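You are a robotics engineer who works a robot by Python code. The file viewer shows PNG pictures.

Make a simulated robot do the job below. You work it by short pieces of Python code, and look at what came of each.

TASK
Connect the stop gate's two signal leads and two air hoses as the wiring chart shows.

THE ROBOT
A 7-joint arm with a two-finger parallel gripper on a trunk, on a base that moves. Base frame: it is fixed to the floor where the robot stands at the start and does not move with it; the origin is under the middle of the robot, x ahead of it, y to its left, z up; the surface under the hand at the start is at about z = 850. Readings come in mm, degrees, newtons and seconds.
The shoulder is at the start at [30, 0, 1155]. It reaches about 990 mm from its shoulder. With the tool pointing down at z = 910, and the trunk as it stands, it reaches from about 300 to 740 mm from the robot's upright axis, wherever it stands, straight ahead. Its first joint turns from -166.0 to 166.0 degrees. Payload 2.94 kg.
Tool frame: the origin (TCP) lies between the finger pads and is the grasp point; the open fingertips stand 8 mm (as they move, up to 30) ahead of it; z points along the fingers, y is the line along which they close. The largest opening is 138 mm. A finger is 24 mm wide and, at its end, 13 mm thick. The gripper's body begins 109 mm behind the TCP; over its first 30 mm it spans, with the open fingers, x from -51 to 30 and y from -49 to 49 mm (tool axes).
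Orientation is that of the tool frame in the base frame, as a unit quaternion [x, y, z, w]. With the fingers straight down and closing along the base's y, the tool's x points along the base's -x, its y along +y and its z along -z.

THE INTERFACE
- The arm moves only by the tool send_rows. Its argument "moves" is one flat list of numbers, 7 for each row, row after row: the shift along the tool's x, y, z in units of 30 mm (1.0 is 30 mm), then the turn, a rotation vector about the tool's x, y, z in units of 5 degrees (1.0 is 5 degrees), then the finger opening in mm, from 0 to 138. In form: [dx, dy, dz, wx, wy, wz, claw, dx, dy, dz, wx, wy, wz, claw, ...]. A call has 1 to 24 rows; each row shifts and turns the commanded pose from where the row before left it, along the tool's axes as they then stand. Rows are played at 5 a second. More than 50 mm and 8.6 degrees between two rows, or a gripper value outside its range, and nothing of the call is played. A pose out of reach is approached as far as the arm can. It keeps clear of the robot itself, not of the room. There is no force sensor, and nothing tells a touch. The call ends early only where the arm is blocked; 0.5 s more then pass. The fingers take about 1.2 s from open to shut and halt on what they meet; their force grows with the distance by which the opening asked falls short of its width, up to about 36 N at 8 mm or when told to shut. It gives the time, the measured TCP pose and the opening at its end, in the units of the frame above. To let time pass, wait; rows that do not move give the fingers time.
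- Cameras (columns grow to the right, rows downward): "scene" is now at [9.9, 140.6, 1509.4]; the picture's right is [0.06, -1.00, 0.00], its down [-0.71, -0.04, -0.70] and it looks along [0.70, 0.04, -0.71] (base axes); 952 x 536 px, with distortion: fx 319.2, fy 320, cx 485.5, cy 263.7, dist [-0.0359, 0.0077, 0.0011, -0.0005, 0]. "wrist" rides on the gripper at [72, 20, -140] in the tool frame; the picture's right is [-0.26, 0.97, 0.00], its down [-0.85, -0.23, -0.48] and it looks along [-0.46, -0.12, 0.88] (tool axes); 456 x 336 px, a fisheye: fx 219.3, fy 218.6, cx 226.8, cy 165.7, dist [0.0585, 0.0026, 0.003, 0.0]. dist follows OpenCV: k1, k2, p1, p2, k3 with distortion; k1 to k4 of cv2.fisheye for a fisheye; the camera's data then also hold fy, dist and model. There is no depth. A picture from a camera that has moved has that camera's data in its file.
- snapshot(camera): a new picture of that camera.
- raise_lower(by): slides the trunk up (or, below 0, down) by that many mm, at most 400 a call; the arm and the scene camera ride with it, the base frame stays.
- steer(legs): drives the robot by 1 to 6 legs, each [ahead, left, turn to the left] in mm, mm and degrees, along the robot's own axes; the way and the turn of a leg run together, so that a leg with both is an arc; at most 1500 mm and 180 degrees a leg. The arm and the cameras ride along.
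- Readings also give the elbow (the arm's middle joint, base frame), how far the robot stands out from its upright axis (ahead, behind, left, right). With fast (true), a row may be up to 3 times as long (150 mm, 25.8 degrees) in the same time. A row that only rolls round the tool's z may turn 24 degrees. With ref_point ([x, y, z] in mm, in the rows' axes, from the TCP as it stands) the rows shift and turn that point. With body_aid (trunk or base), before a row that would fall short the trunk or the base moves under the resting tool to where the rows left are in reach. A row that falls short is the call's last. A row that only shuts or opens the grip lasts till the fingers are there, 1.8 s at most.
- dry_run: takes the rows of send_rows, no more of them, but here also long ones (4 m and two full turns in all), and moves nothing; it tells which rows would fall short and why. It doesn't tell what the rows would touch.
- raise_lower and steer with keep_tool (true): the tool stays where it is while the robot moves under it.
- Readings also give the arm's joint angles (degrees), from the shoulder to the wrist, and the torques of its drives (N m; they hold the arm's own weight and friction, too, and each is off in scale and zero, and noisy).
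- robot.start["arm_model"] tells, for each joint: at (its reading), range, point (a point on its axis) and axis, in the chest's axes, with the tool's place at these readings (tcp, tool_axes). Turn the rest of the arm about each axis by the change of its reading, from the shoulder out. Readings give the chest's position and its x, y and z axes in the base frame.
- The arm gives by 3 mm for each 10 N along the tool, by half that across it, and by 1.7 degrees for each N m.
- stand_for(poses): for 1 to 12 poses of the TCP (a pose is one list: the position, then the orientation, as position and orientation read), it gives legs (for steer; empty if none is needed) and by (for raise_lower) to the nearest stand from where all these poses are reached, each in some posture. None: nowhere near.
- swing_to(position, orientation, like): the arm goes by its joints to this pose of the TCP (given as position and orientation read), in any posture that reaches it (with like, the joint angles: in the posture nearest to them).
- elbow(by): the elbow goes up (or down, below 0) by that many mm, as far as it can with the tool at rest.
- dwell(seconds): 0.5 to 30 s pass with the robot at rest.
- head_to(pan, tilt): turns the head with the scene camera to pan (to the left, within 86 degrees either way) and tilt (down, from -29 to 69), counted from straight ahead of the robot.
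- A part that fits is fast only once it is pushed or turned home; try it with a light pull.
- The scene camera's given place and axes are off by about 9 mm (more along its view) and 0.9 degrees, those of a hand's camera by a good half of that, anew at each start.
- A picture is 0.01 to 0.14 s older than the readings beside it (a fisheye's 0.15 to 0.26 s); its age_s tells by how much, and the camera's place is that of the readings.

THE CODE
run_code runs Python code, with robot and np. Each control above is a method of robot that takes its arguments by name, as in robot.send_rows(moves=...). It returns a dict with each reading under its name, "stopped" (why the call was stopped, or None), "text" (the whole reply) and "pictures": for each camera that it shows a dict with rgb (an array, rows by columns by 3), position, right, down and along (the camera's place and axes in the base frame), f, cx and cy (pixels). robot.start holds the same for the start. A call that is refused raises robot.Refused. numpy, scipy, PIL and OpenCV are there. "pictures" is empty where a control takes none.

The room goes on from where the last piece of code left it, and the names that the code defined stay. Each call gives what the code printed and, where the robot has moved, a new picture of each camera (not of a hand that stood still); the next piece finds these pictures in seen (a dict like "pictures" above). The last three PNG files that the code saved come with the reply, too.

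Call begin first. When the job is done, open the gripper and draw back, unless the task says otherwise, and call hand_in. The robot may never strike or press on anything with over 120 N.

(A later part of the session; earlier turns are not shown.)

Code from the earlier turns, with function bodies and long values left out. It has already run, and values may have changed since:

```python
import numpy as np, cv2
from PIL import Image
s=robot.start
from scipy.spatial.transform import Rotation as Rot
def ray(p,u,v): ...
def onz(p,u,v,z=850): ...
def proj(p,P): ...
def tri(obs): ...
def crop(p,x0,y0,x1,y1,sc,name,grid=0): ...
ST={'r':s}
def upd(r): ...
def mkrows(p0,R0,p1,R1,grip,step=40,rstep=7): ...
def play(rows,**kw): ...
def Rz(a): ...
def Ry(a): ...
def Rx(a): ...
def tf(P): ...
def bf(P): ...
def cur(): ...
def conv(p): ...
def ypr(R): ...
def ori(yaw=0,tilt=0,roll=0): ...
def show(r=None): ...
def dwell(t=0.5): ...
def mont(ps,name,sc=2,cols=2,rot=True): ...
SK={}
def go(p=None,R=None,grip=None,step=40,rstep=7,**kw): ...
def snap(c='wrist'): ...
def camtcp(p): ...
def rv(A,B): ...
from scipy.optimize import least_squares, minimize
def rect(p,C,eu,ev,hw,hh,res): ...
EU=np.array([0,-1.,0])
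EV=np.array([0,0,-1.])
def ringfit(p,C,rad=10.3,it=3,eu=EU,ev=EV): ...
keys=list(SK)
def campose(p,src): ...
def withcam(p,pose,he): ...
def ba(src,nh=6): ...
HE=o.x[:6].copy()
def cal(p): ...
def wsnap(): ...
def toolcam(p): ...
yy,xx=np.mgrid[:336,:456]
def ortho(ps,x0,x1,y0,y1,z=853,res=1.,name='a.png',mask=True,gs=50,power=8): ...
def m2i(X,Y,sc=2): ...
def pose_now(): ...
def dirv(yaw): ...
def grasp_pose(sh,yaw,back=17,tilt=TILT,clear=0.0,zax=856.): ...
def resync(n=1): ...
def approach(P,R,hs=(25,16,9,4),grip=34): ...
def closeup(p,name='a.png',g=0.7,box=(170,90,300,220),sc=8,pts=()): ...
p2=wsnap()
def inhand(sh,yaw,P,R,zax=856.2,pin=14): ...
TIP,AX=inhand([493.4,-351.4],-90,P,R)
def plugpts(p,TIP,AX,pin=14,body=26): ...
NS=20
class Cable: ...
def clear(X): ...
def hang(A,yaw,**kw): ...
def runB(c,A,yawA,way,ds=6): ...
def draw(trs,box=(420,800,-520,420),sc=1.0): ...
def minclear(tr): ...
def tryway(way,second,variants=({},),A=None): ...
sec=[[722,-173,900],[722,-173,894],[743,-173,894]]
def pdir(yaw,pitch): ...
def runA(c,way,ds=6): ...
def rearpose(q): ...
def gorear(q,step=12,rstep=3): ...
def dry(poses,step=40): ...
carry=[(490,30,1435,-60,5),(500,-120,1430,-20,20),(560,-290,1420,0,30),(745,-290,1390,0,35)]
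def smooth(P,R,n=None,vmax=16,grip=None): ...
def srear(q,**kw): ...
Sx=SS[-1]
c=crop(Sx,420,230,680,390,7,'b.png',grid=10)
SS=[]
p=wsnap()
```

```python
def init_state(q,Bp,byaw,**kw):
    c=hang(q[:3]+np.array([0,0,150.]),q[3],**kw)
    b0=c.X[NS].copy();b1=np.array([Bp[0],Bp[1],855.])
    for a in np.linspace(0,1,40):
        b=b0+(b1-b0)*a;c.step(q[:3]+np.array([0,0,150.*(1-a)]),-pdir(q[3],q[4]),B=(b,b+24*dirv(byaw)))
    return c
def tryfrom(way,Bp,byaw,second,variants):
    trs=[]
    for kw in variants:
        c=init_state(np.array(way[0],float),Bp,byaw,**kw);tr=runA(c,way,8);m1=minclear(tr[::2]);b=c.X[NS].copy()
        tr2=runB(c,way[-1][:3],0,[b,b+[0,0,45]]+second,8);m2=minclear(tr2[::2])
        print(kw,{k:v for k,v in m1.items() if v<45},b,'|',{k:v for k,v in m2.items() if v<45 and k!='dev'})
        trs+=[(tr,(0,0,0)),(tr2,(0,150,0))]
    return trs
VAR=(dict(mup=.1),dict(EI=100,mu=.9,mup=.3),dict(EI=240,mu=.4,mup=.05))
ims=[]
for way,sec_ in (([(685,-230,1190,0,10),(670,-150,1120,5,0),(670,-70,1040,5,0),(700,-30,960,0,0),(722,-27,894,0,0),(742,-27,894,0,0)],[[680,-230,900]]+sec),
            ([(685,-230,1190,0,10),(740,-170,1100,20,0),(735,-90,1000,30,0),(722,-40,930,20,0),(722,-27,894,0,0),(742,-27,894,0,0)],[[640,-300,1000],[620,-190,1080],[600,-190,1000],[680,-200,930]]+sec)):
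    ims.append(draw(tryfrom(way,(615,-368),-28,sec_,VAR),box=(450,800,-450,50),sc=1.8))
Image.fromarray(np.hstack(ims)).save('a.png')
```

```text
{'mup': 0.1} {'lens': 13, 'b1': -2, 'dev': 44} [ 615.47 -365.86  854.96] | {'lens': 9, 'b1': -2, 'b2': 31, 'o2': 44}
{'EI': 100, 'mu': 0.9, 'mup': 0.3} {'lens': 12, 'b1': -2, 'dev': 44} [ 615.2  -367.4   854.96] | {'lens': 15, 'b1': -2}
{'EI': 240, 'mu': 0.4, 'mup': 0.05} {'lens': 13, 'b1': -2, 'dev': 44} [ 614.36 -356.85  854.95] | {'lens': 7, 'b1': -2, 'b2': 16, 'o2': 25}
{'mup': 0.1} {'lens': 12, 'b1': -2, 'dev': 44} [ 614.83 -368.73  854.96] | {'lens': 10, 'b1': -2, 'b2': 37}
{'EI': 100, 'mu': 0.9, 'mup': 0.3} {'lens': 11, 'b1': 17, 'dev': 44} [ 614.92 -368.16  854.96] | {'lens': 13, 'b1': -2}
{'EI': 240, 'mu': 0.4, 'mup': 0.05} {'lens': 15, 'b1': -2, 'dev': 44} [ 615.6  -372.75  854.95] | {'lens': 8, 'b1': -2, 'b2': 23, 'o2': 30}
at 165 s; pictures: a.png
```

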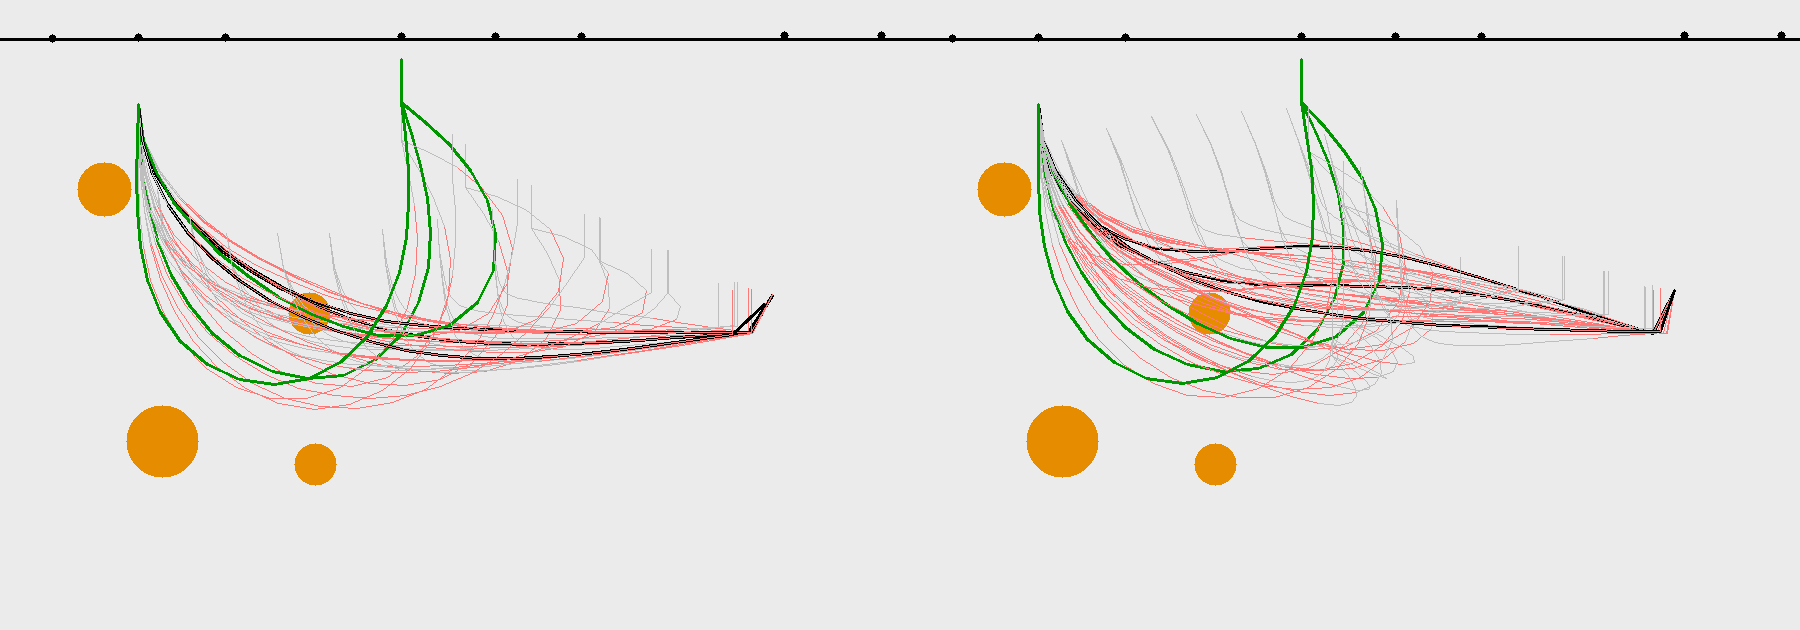

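```python
ims=[]
for way in ([(685,-230,1190,0,10),(650,-70,1180,0,0),(650,-50,1100,0,0),(680,-40,1000,0,0),(715,-30,930,0,0),(722,-27,894,0,0),(742,-27,894,0,0)],
            [(685,-230,1190,0,10),(700,-40,1190,0,0),(680,-40,1100,0,0),(690,-40,1000,0,0),(715,-30,930,0,0),(722,-27,894,0,0),(742,-27,894,0,0)]):
    ims.append(draw(tryfrom(way,(615,-368),-28,[[690,-215,900]]+sec,VAR),box=(450,800,-450,50),sc=1.8))
Image.fromarray(np.hstack(ims)).save('a.png')
```

```text
{'mup': 0.1} {'lens': 4, 'b1': 23, 'b2': 23, 'o2': -2, 'dev': 44} [ 612.75 -247.88  854.96] | {'lens': 0, 'b1': 11, 'b2': 5, 'o2': -2}
{'EI': 100, 'mu': 0.9, 'mup': 0.3} {'lens': 1, 'b1': 7, 'o2': 19, 'dev': 44} [ 627.11 -273.73  854.96] | {'lens': -2, 'b1': 10, 'b2': 31, 'o2': 20}
{'EI': 240, 'mu': 0.4, 'mup': 0.05} {'lens': 7, 'b1': 43, 'b2': -2, 'o2': -2, 'dev': 44} [ 569.85 -259.13  854.95] | {'lens': 5, 'b1': 14, 'b2': -2, 'o2': 1}
{'mup': 0.1} {'lens': 0, 'b1': -2, 'b2': 42, 'o2': 2, 'dev': 34} [ 631.43 -203.71  854.96] | {'lens': 0, 'b1': 6, 'b2': 15, 'o2': -2}
{'EI': 100, 'mu': 0.9, 'mup': 0.3} {'lens': -1, 'b1': -2, 'o2': 32, 'dev': 34} [ 644.9  -228.46  854.96] | {'lens': -2, 'b1': -2, 'o2': 20}
{'EI': 240, 'mu': 0.4, 'mup': 0.05} {'lens': 4, 'b1': 10, 'b2': -2, 'o2': -2, 'dev': 34} [ 558.57 -232.07  854.95] | {'lens': 4, 'b1': 17, 'b2': -2, 'o2': -2}
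at 165 s; pictures: a.png
```

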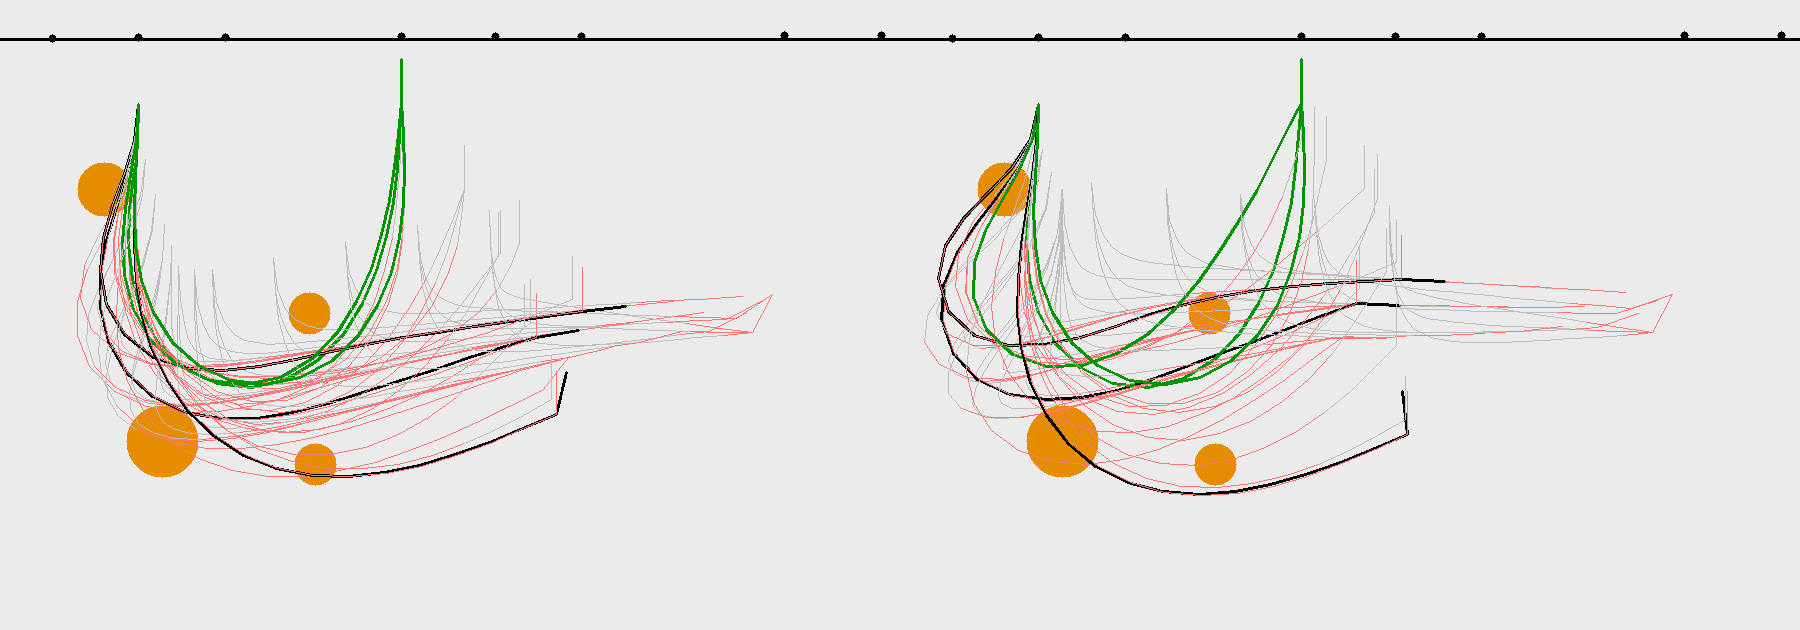

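```python
srear((660,-115,1165,0,-5),vmax=8);dwell()
r=upd(robot.elbow(by=100));dwell();show()
p=wsnap();q=snap('scene')
ortho([p],450,850,-500,100,z=853,res=0.5,mask=False)
crop(q,440,200,700,400,5,'b.png')
```

```text
t 172.6 p [ 677.48 -115.49 1184.7 ] yaw,tilt,roll [-0.25 -0.11  0.01] w 12.6 j [-12.8, 27.7, -13.8, 80.3, 6.6, 73.0, -1.0] base [ 114.23 -150.29] 0.2 chest z 1224.7
at 173 s; pictures: scene, wrist, a.png, b.png
```

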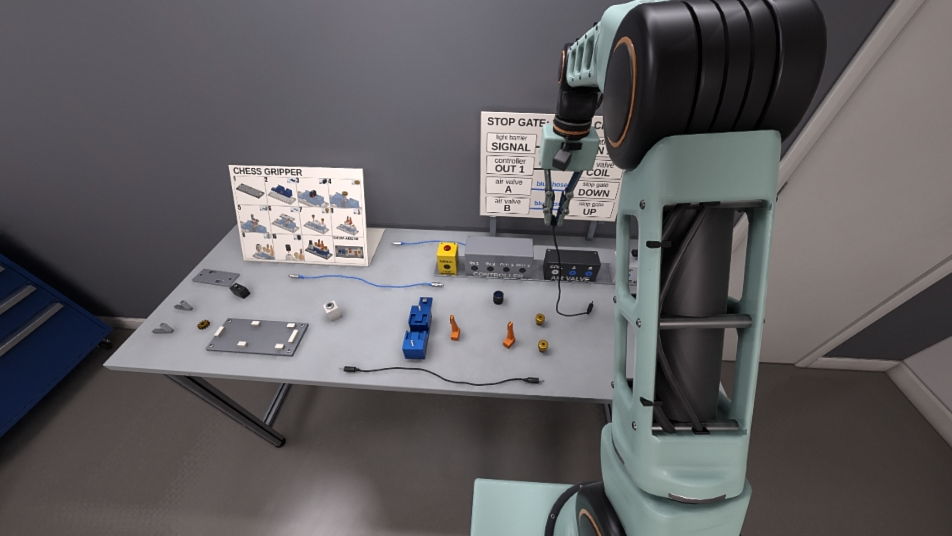

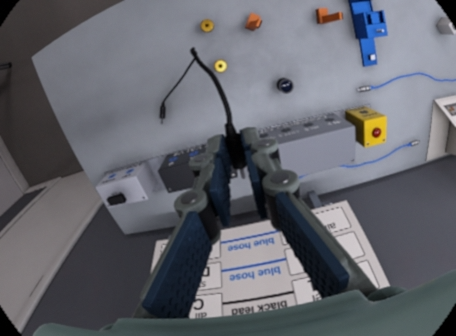

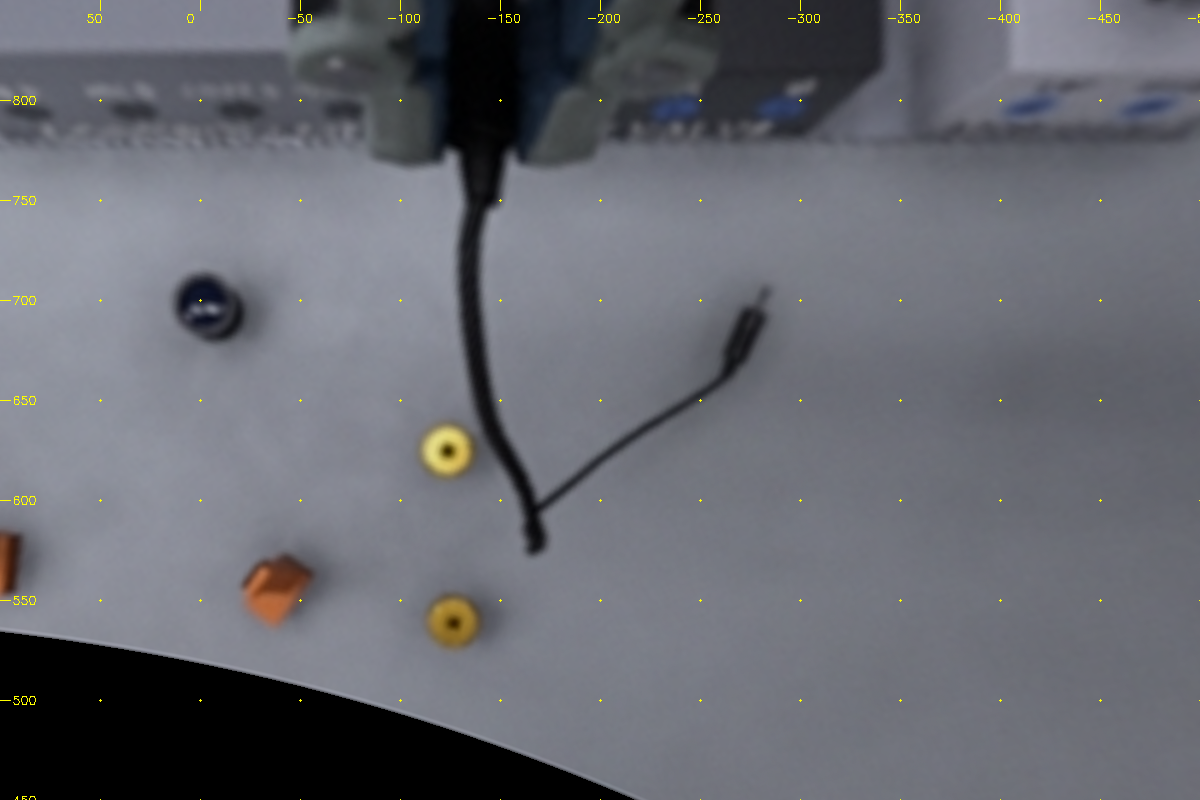

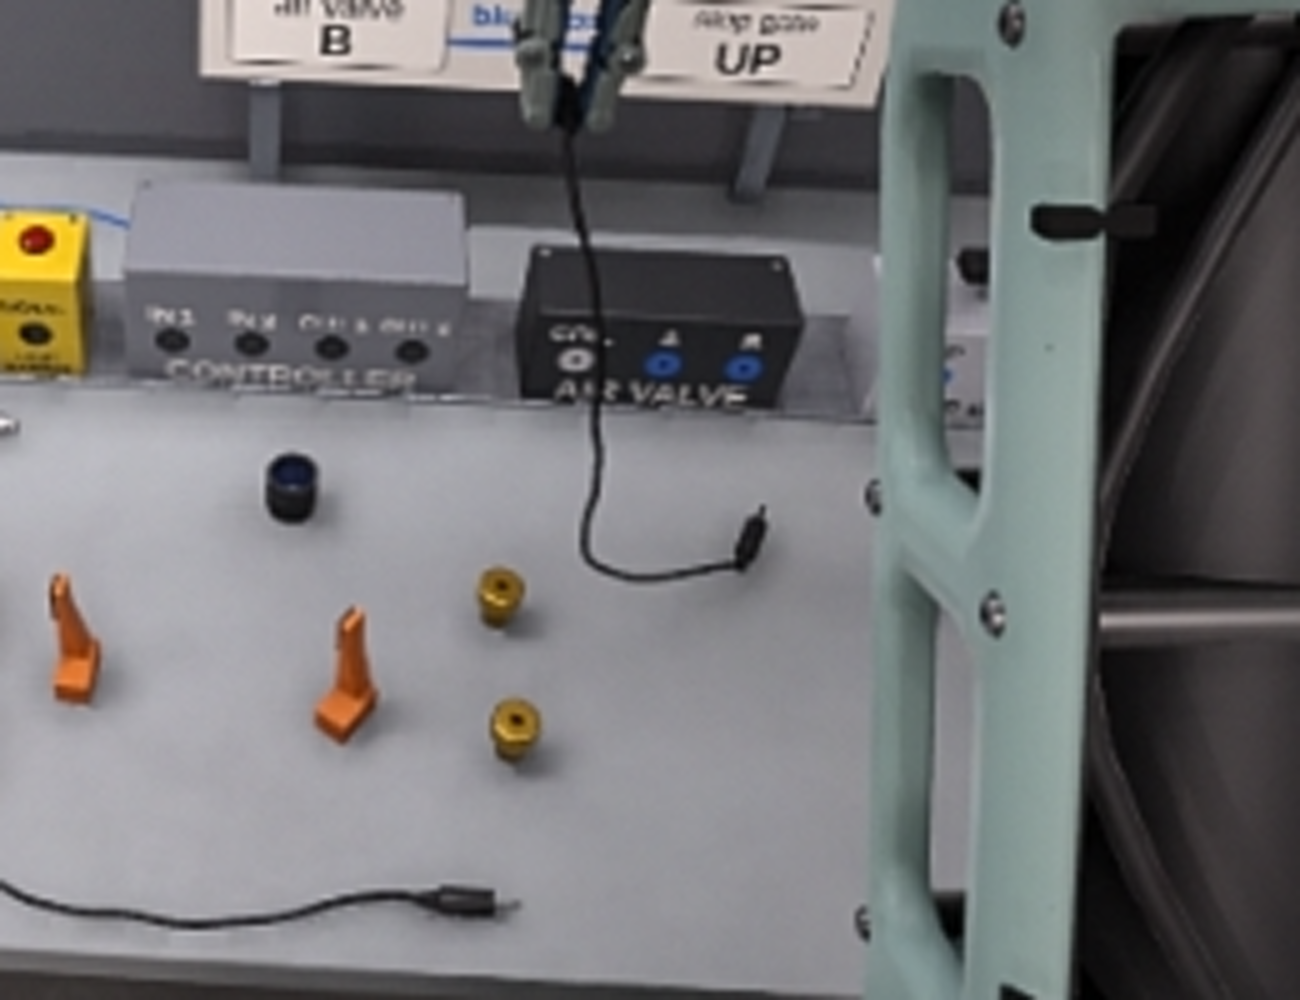

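```python
def look(box=(480,800,-400,100),sbox=(440,230,640,380),z=853,res=0.6):
    p=wsnap();q=snap('scene')
    a=ortho([p],*box,z=z,res=res,mask=False,name=None)
    b=crop(q,*sbox,a.shape[0]/(sbox[3]-sbox[1]),'tmp.jpg')
    h=min(len(a),len(b));return np.hstack([a[:h],b[:h]])
def stackv(ims,name='a.png'): Image.fromarray(np.vstack(ims)).save(name)
ims=[]
for q in [(675,-100,1110,0,-5),(688,-82,1060,0,-5)]:
    srear(q,vmax=8);dwell();ims.append(look())
stackv(ims)
```

```text
at 179 s; pictures: scene, wrist, a.png
```

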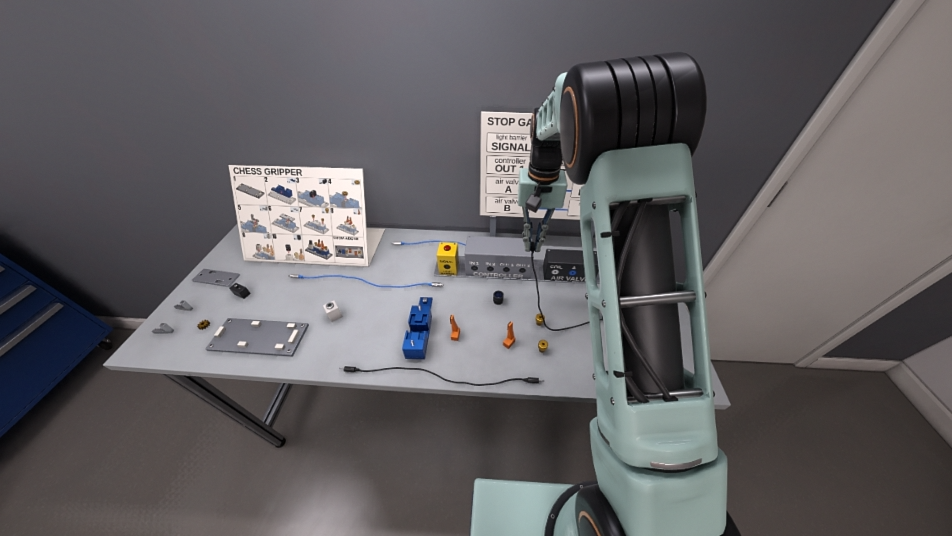

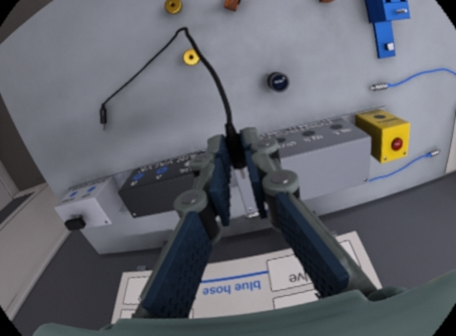

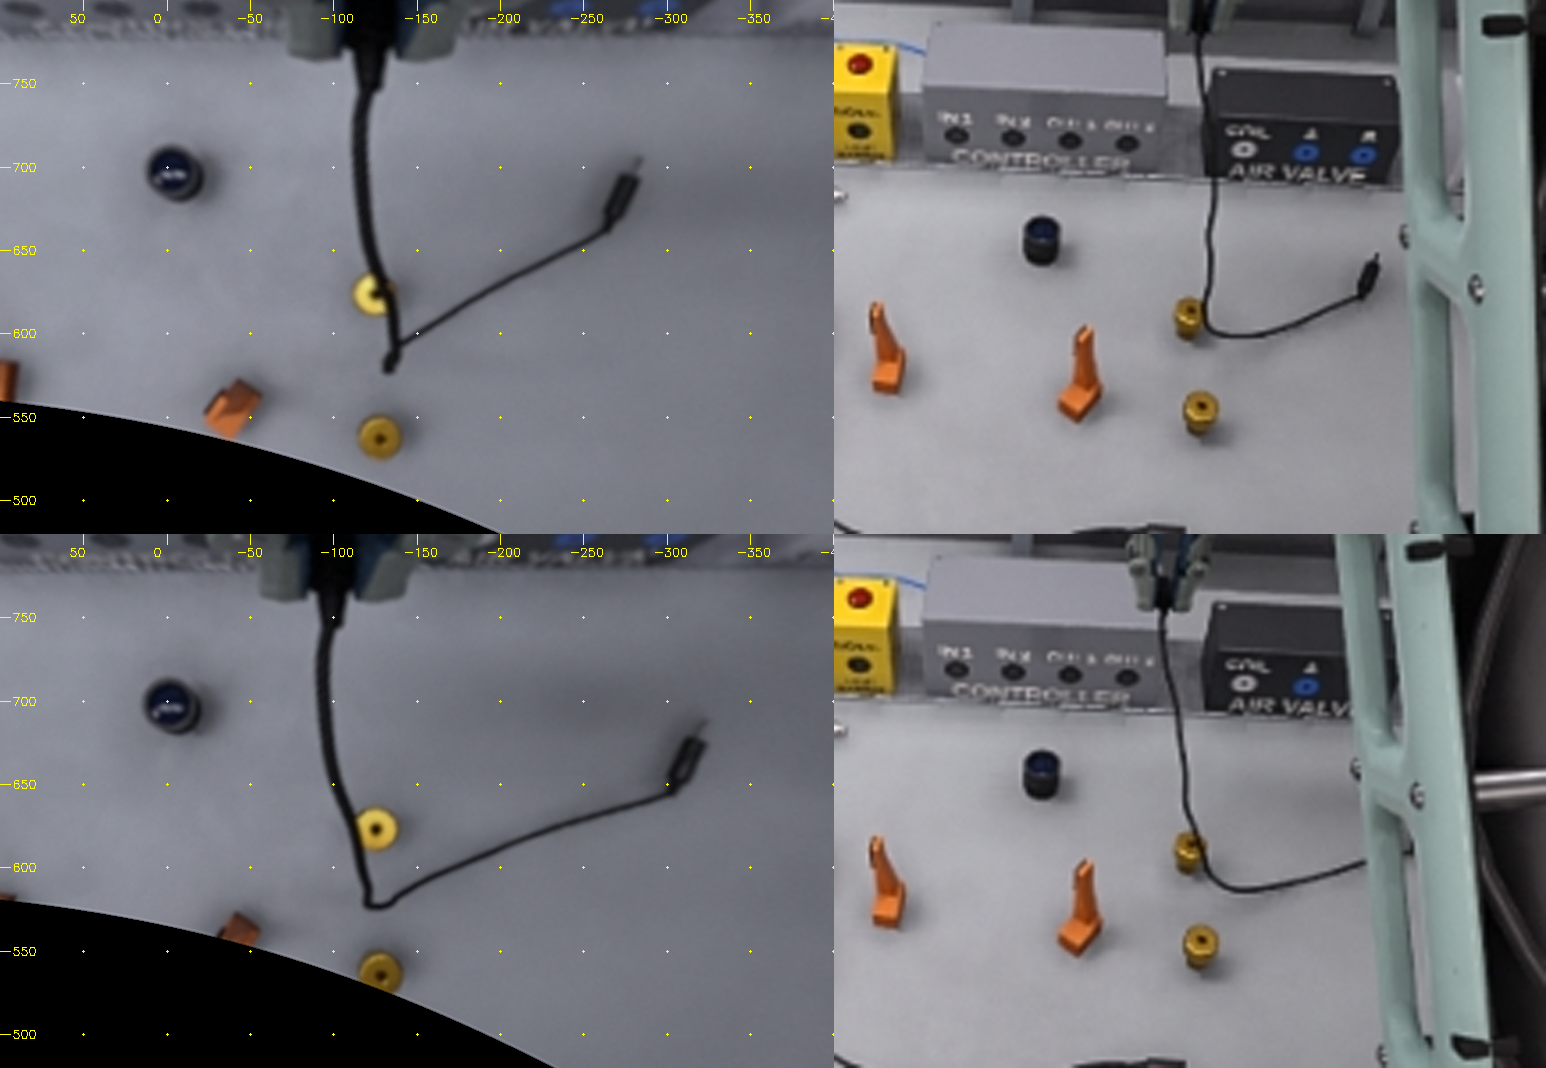

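```python
ims=[]
for q in [(703,-62,1005,0,-3),(714,-44,950,0,0)]:
    srear(q,vmax=8);dwell();ims.append(look())
stackv(ims)
```

```text
at 185 s; pictures: scene, wrist, a.png
```

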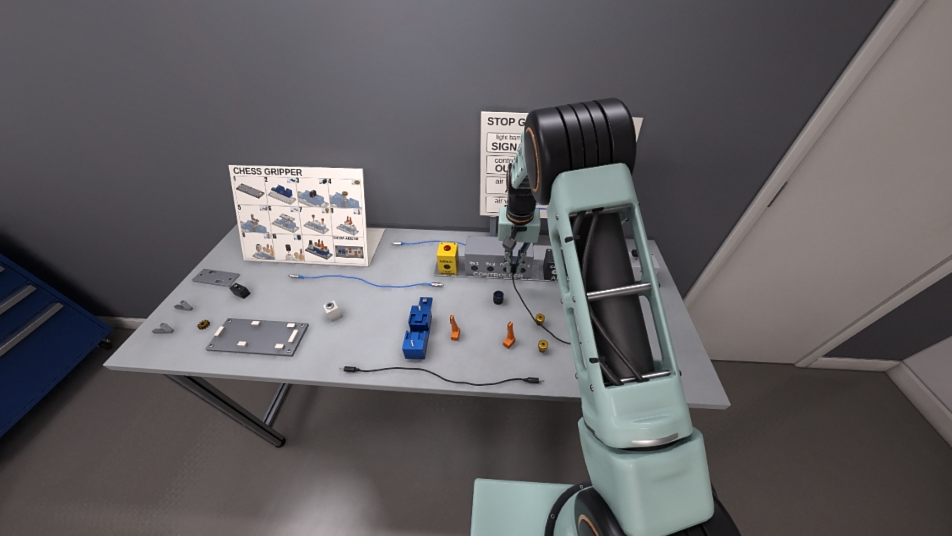

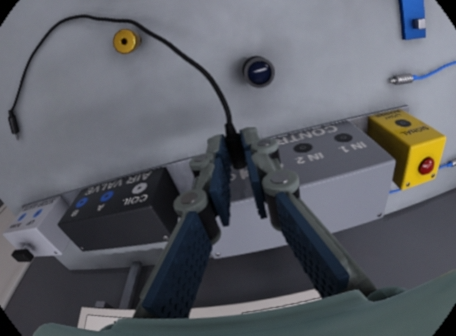

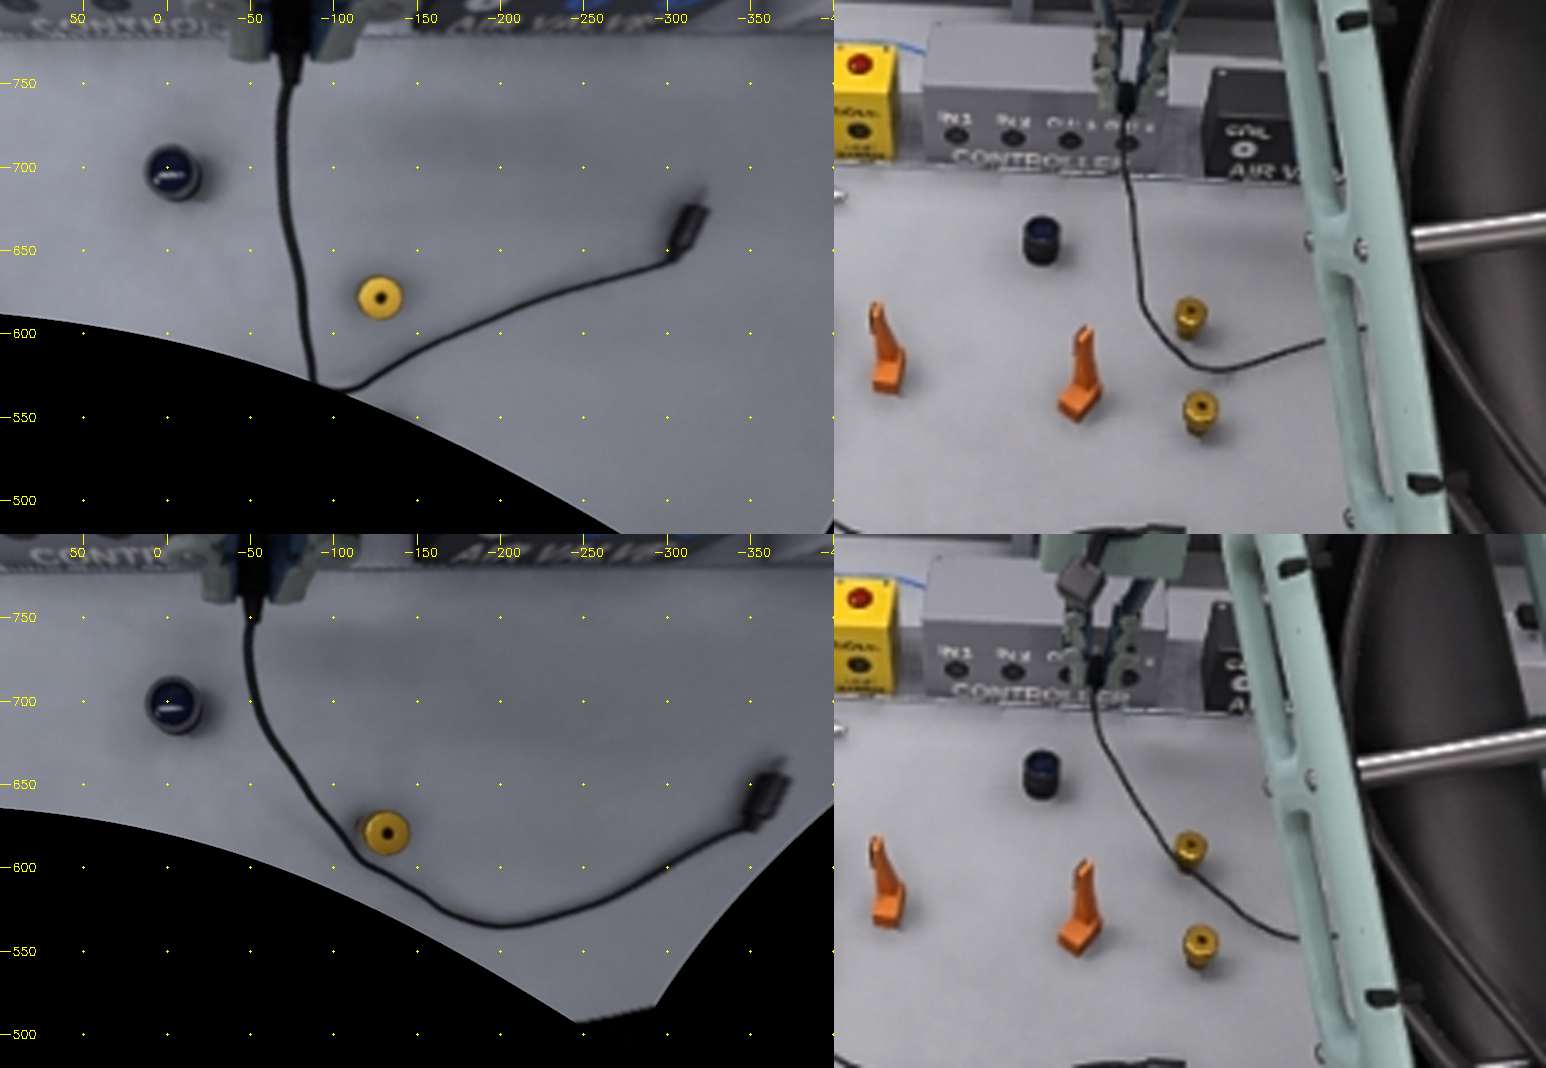

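```python
MC=np.ones((336,456),np.uint8)
cv2.fillPoly(MC,[np.array([(212,132),(256,122),(282,138),(302,175),(302,198),(385,292),(456,262),(456,336),(0,336),(0,298),(45,318),(130,316),(172,200),(186,155)])],0)
MC[np.hypot(xx-226.8,yy-165.7)>248]=0;MC[:2]=0;MC[:,:2]=0;MC[:,-2:]=0
USED=set()
def sockobs(p,mask=None,skip=()):
    mask=MC if mask is None else mask
    out=[]
    for k in keys:
        if k in USED or k in skip: continue
        C=SK[k];d=np.linalg.norm(C-p['position'])
        if d>380: continue
        an=np.linspace(0,2*np.pi,16,endpoint=False)
        uv=proj(p,C+12*(np.cos(an)[:,None]*EU+np.sin(an)[:,None]*EV))
        if uv.min()<0 or uv[:,0].max()>455 or uv[:,1].max()>335: continue
        if not mask[uv[:,1].round().astype(int),uv[:,0].round().astype(int)].all(): continue
        C2,r_,b_,q=ringfit(p,C)
        if q<0.42 and np.linalg.norm(C2-C)<5 and 9<r_<11.5: out.append((k,proj(p,C2)[0],C2-C))
    return out
def locate(verbose=True,skip=()):
    p=wsnap();ob=sockobs(p,skip=skip);P,R=p['pose']
    def mk(x): return (P+x[:3],Rot.from_rotvec(np.radians(x[3:])).as_matrix()@R)
    def f(x):
        c=withcam(p,mk(x),HE)
        return np.concatenate([(proj(c,SK[k])[0]-uv)/0.2 for k,uv,_ in ob]+[x[:3]/0.7,x[3:]/0.12])
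    o=least_squares(f,np.zeros(6),loss='soft_l1')
    P2,R2=mk(o.x);q=withcam(p,(P2,R2),HE);q['pose']=(P2,R2)
    if verbose: print('  locate',[k for k,_,_ in ob],'corr',o.x,'res',np.round(o.fun[:-6]*.2,2))
    return q
SYAW=0.3
def tippose(k,gap,dy=0,dz=0,yaw=SYAW):
    # tool orientation that makes the held plug level
    tl=np.degrees(np.arctan2(AX[2],-AX[0]))
    R=ori(yaw,tl);tip=SK[k]-dirv(yaw)*gap+np.array([0,dy,dz])
    return tip-R@TIP,R
def tiperr(q,k):
    P,R=q['pose'];return P+R@TIP-SK[k],R@AX
def holepts(q,k):
    an=np.linspace(0,2*np.pi,12,endpoint=False)
    return [(uv,(255,255,0)) for uv in proj(q,np.vstack([SK[k]+10*(np.cos(an)[:,None]*EU+np.sin(an)[:,None]*EV),SK[k]]))]
srear((712,-38,905,0,0),vmax=6)
smooth(*tippose('OUT1',12),vmax=4);dwell()
q=locate();print(tiperr(q,'OUT1'),ypr(q['pose'][1]))
closeup(q,'b.png',box=(195,125,290,215),sc=10,pts=plugpts(q,TIP,AX)+holepts(q,'OUT1'),g=.6)
stackv([look()])
```

```text
locate ['SIG', 'IN1', 'COIL', 'A', 'B'] corr [-0.26  0.32 -0.01 -0.03  0.    0.04] res [-0.03 -0.15  0.04  0.11  0.05  0.03 -0.03 -0.03 -0.02 -0.02]
(array([-14.44,  -0.32,  -2.33]), array([ 1.,  0., -0.])) [0.13 4.76 0.  ]
at 189 s; pictures: scene, wrist, b.png, a.png
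```

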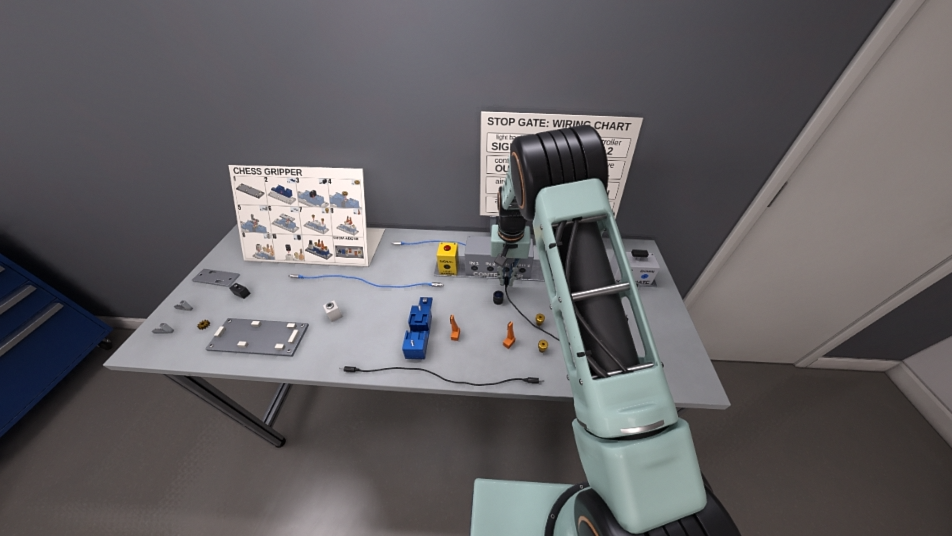

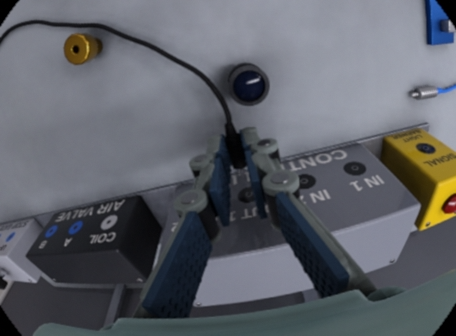

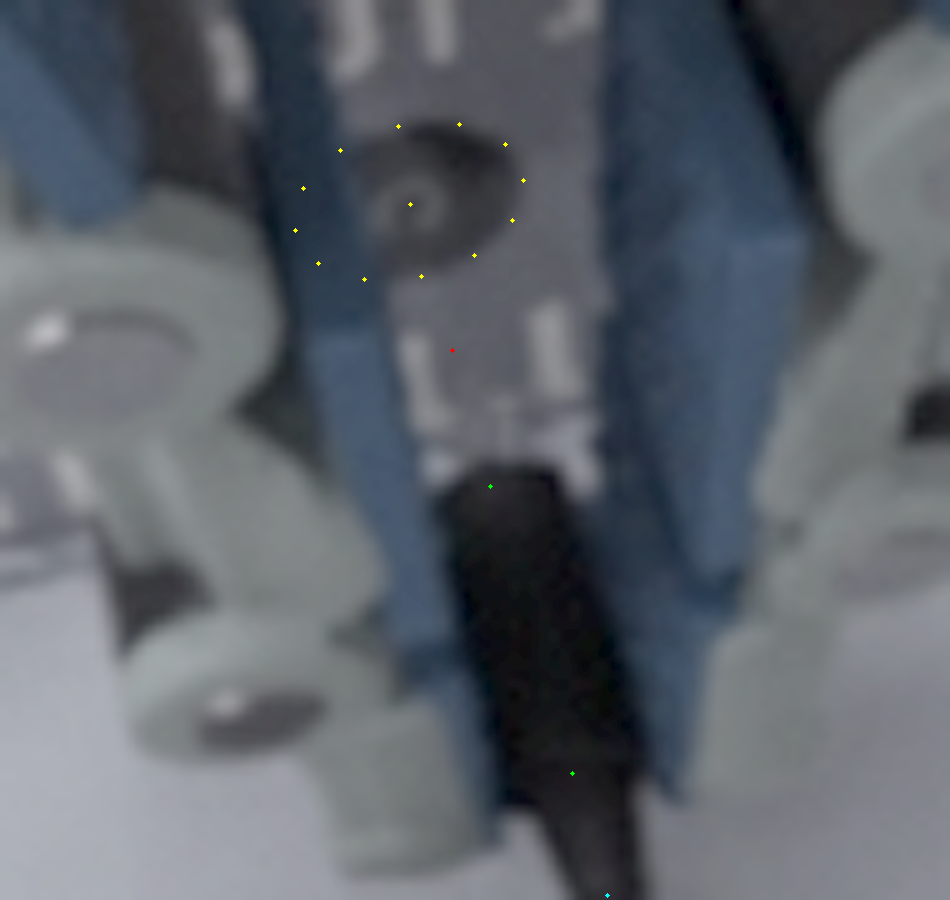

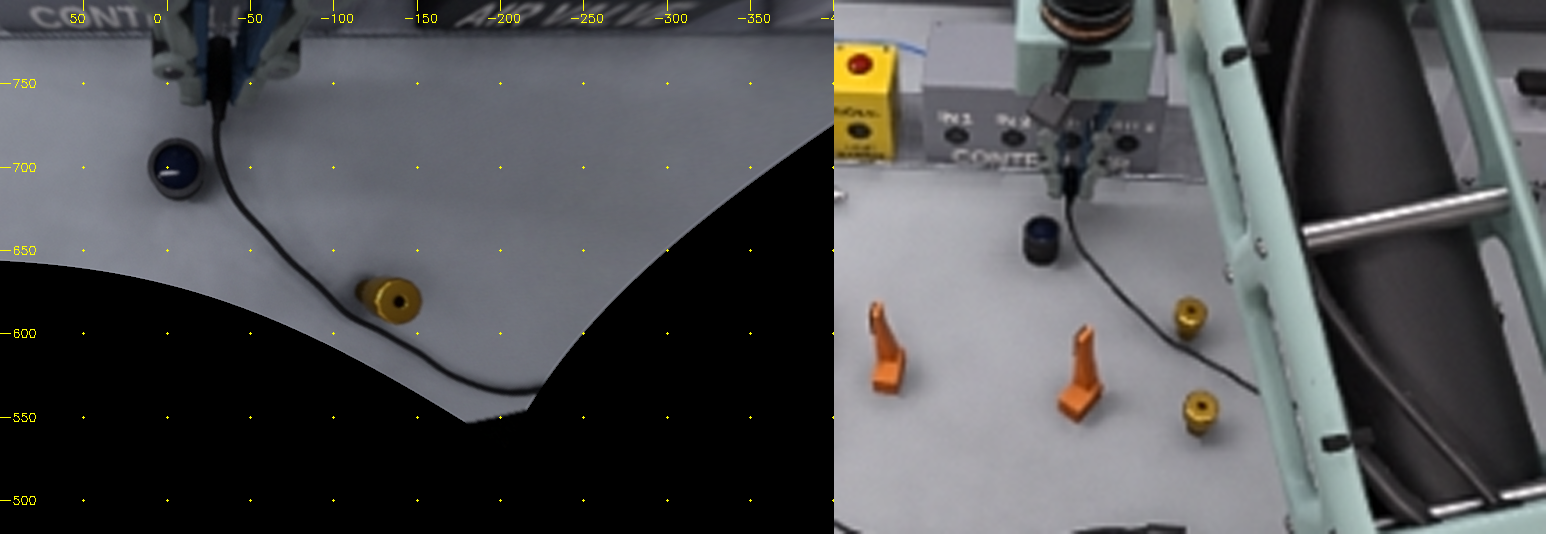

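```python
def servo(k,gap,dy=0,dz=0,n=2):
    for i in range(n):
        q=locate(False)
        ST['cmd']=q['pose']
        e,_=tiperr(q,k);want=-dirv(SYAW)*gap+np.array([0,dy,dz])
        if np.linalg.norm(e-want)<0.35 and i>0: break
        go(*tippose(k,gap,dy,dz),step=4);dwell()
    q=locate();print('tip err',tiperr(q,k)[0],ypr(q['pose'][1]),ST['r']['joint torques']);return q
def enh(p,box=(215,135,270,200),sc=12,pts=(),lo=10,hi=150):
    x0,y0,x1,y1=box
    c=cv2.resize(p['rgb'][y0:y1,x0:x1],None,fx=sc,fy=sc,interpolation=cv2.INTER_CUBIC).astype(float)
    c=np.clip((c-lo)/(hi-lo),0,1)**.8*255;c=c.astype(np.uint8)
    for (u,v),col in pts: cv2.circle(c,(int((u-x0+.5)*sc),int((v-y0+.5)*sc)),2,col,-1)
    return np.ascontiguousarray(c[::-1,::-1])
q1=servo('OUT1',3)
Image.fromarray(np.hstack([enh(p2,pts=plugpts(p2,TIP,AX)),enh(q,pts=plugpts(q,TIP,AX)),enh(q1,pts=plugpts(q1,TIP,AX)+holepts(q1,'OUT1'))])).save('a.png')
```

```text
locate ['SIG', 'IN1', 'COIL', 'A', 'B'] corr [-0.69  0.08 -0.14 -0.07  0.01  0.01] res [-0.06 -0.21  0.05  0.14  0.06  0.04 -0.05 -0.04 -0.04 -0.03]
tip err [-2.45  0.69 -0.09] [0.15 5.19 0.04] [0.04, -22.59, -1.46, -7.11, -0.05, -0.15, -0.05]
at 191 s; pictures: scene, wrist, a.png
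```

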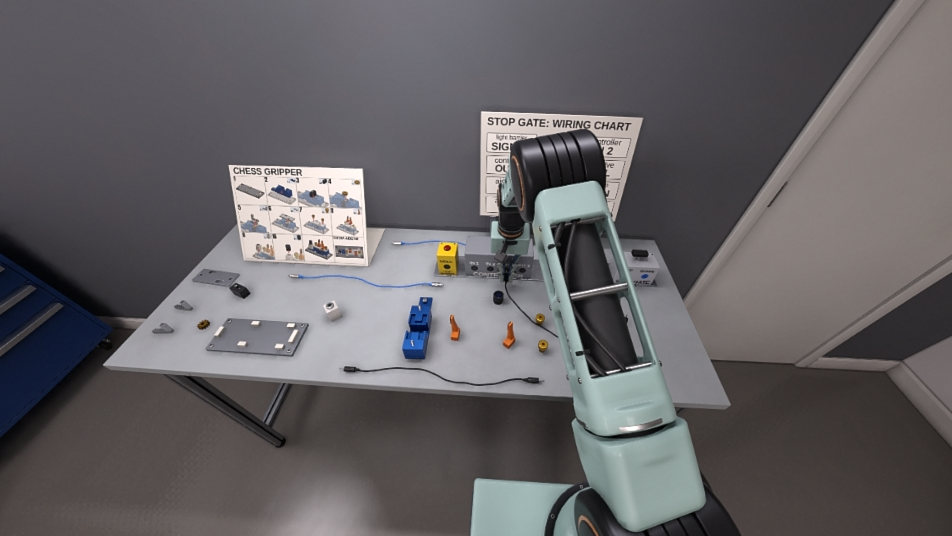

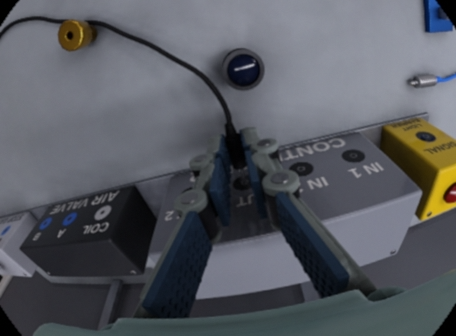

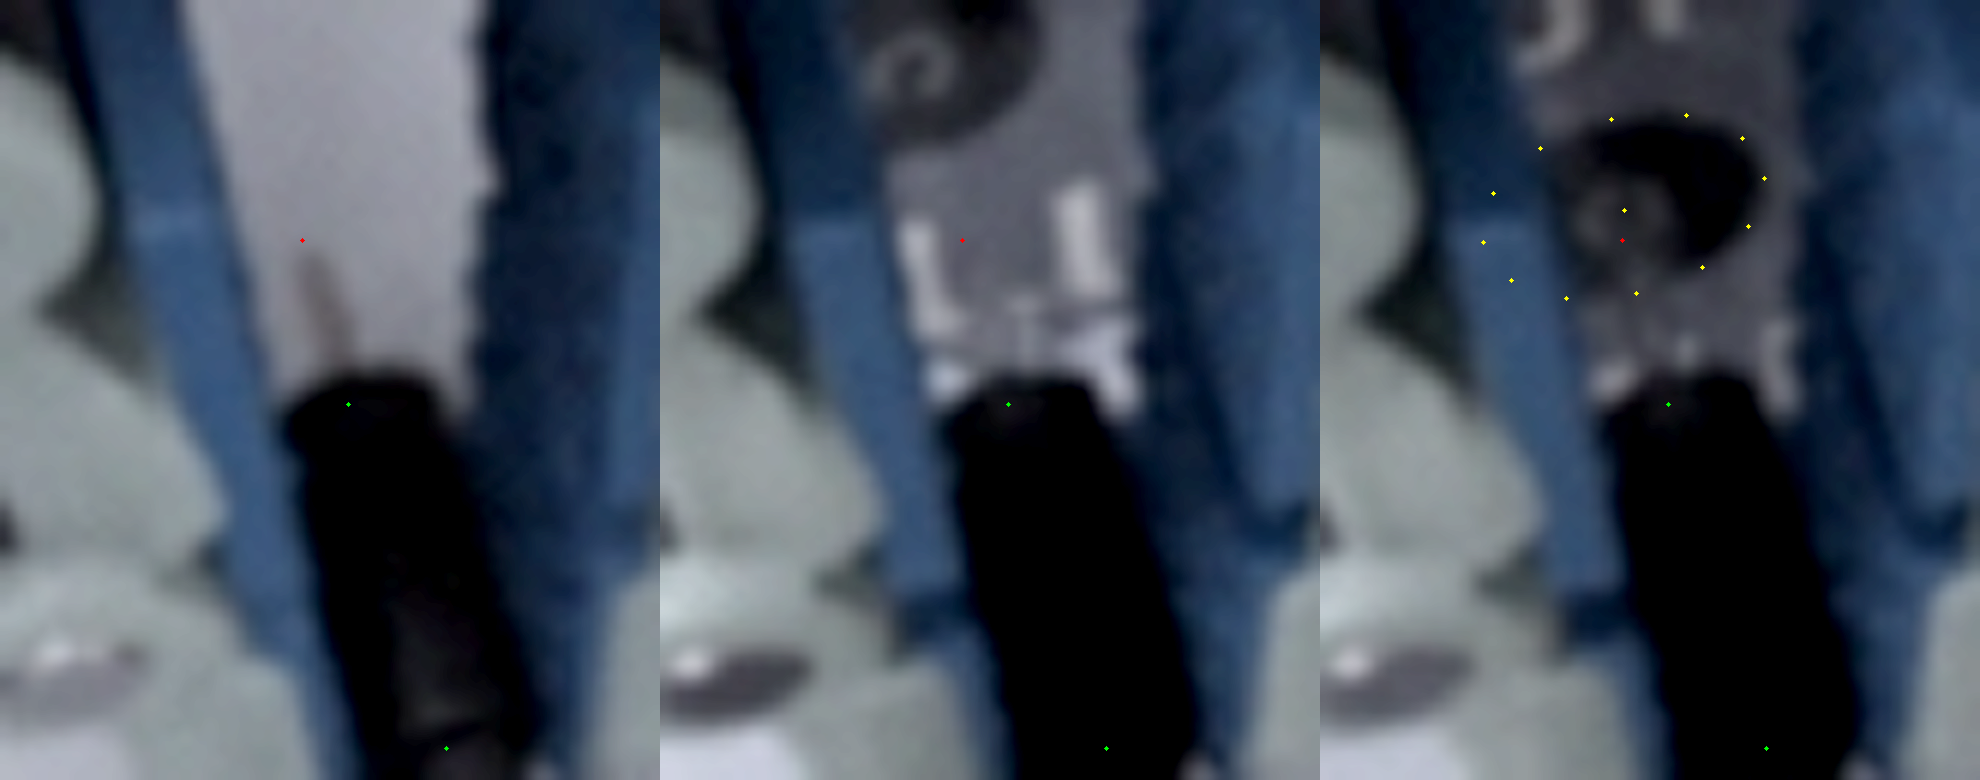

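```python
AM=s['arm_model']
def jac(j):
    Tm=np.eye(4);ax=[];pt=[]
    for i in range(7):
        a=Tm[:3,:3]@np.array(AM['axis'][i]);p_=Tm[:3,:3]@np.array(AM['point'][i])+Tm[:3,3];ax.append(a);pt.append(p_)
        Ri=Rot.from_rotvec(a*np.radians(j[i]-AM['at'][i])).as_matrix();M=np.eye(4);M[:3,:3]=Ri;M[:3,3]=p_-Ri@p_;Tm=M@Tm
    Rt=Tm[:3,:3]@np.array(AM['tool_axes']).T
    tcp=Tm[:3,:3]@np.array(AM['tcp'])+Tm[:3,3]+Rt@np.array([0,0,23.])
    return np.array([np.cross(a,tcp-p_) for a,p_ in zip(ax,pt)])/1000
def tq(n=3):
    return np.mean([dwell()['joint torques'] for i in range(n)],0)
def force(t,t0):
    "force of the hand on its surroundings, robot axes"
    J=jac(ST['r']['joint angles']);W=np.array([1,1,1,1,3,3,3.])
    return np.linalg.lstsq(J*W[:,None],(t-t0)*W,rcond=None)[0]
def push(k,gaps,t0,dy=0,dz=0,lag=3.0,n=1):
    ims=[]
    for g in gaps:
        go(*tippose(k,g,dy,dz),step=2);t=tq(n);q=locate(False);e=tiperr(q,k)[0]
        print('cmd',-g,'tip',e,'ypr',ypr(q['pose'][1]),'F',force(t,t0).round(1),'w',ST['r']['gripper_width'])
        ims.append(enh(q,sc=7,pts=plugpts(q,TIP,AX,**PD)+holepts(q,k)))
        if -g-e[0]>lag: print('held back');break
    Image.fromarray(np.hstack(ims)).save('a.png');return q
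PD={}
TIP[1]=-0.45
ST['cmd']=q1['pose'];go(*tippose('OUT1',2));T0=tq()
q=push('OUT1',[1,-0.5,-2,-3.5,-5],T0,lag=2.0)
```

```text
cmd -1 tip [-1.59 -0.33 -0.34] ypr [0.65 4.68 0.02] F [-0.2  0.3  0.4] w 12.6
cmd 0.5 tip [ 0.32 -0.02  0.49] ypr [ 0.64  4.71 -0.  ] F [ 0.1  0.  -0.2] w 12.6
cmd 2 tip [ 1.26 -0.11  0.4 ] ypr [0.66 4.73 0.04] F [-0.1  0.1  0.5] w 12.6
cmd 3.5 tip [3.15 0.16 0.49] ypr [0.68 4.73 0.03] F [ 0.4  0.1 -0.1] w 12.6
cmd 5 tip [3.9  0.25 0.45] ypr [ 0.64  4.61 -0.01] F [ 2.1  0.4 -0.1] w 12.6
at 199 s; pictures: scene, wrist, a.png
```

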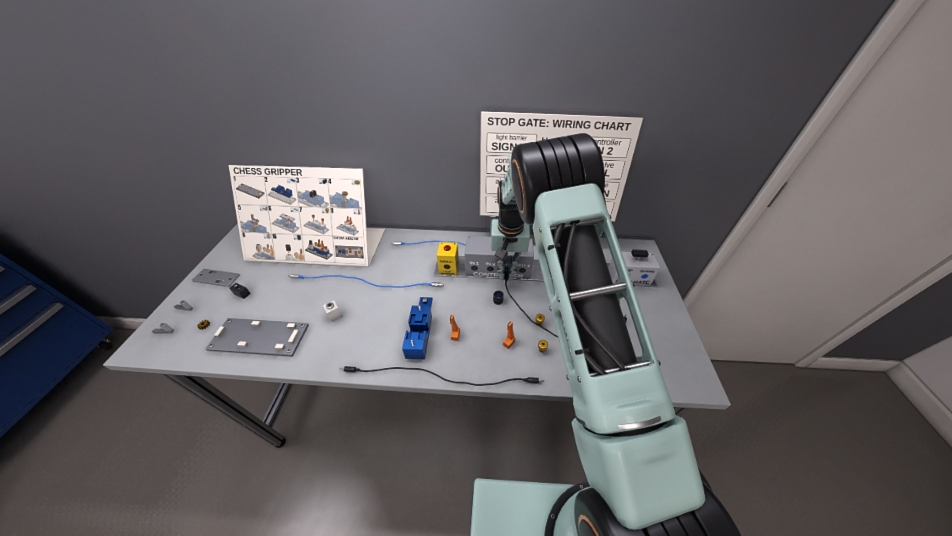

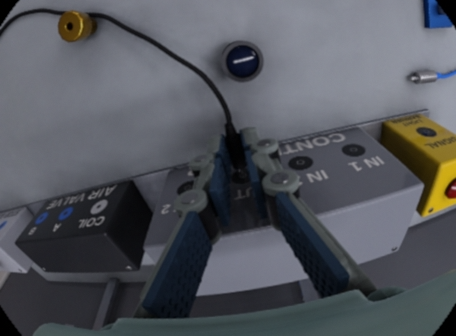

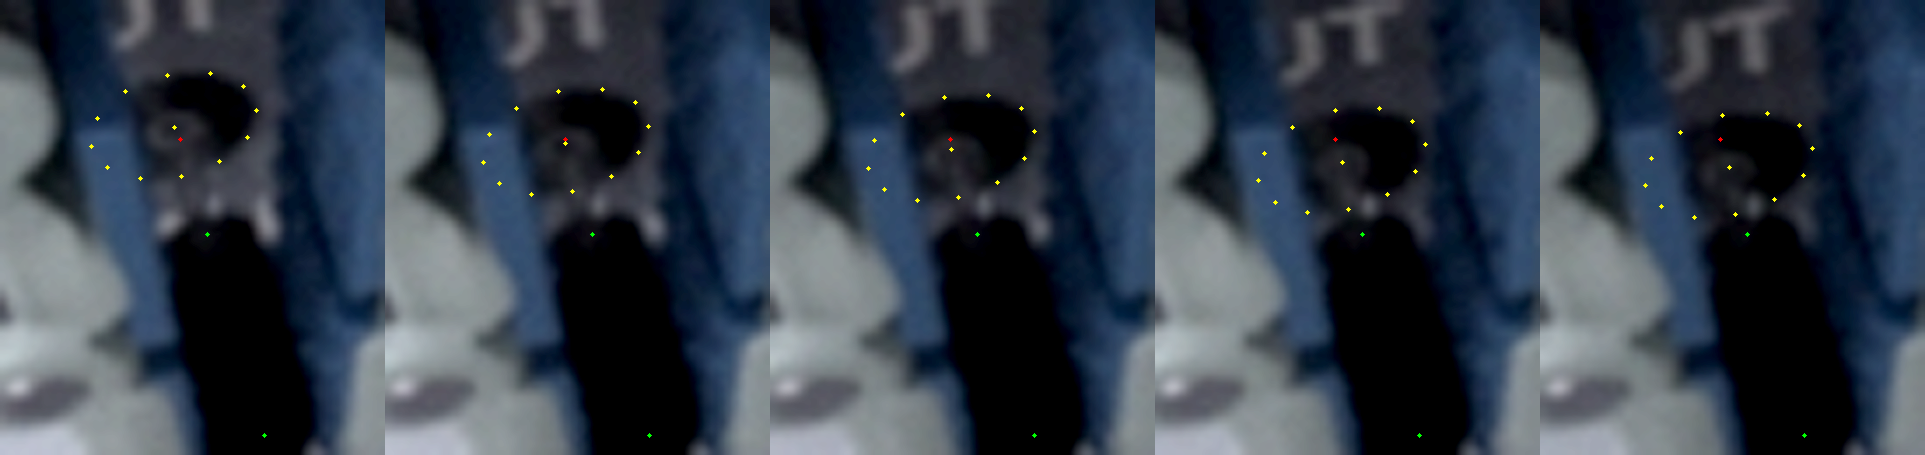

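```python
q=push('OUT1',[-7,-9,-11,-13,-15,-16.5],T0,lag=3.5)
```

```text
cmd 7 tip [5.32 0.25 0.43] ypr [ 0.63  4.43 -0.02] F [ 4.1  0.6 -0.1] w 12.6
cmd 9 tip [7.79 0.22 0.43] ypr [ 0.64  4.46 -0.  ] F [3.  0.5 0.8] w 12.6
cmd 11 tip [8.79 0.23 0.43] ypr [ 0.62  4.47 -0.01] F [ 5.6  0.8 -2.1] w 12.6
cmd 13 tip [9.29 0.24 0.41] ypr [ 0.63  4.29 -0.03] F [ 7.3  0.6 -1.2] w 12.6
held back
at 202 s; pictures: scene, wrist, a.png
```

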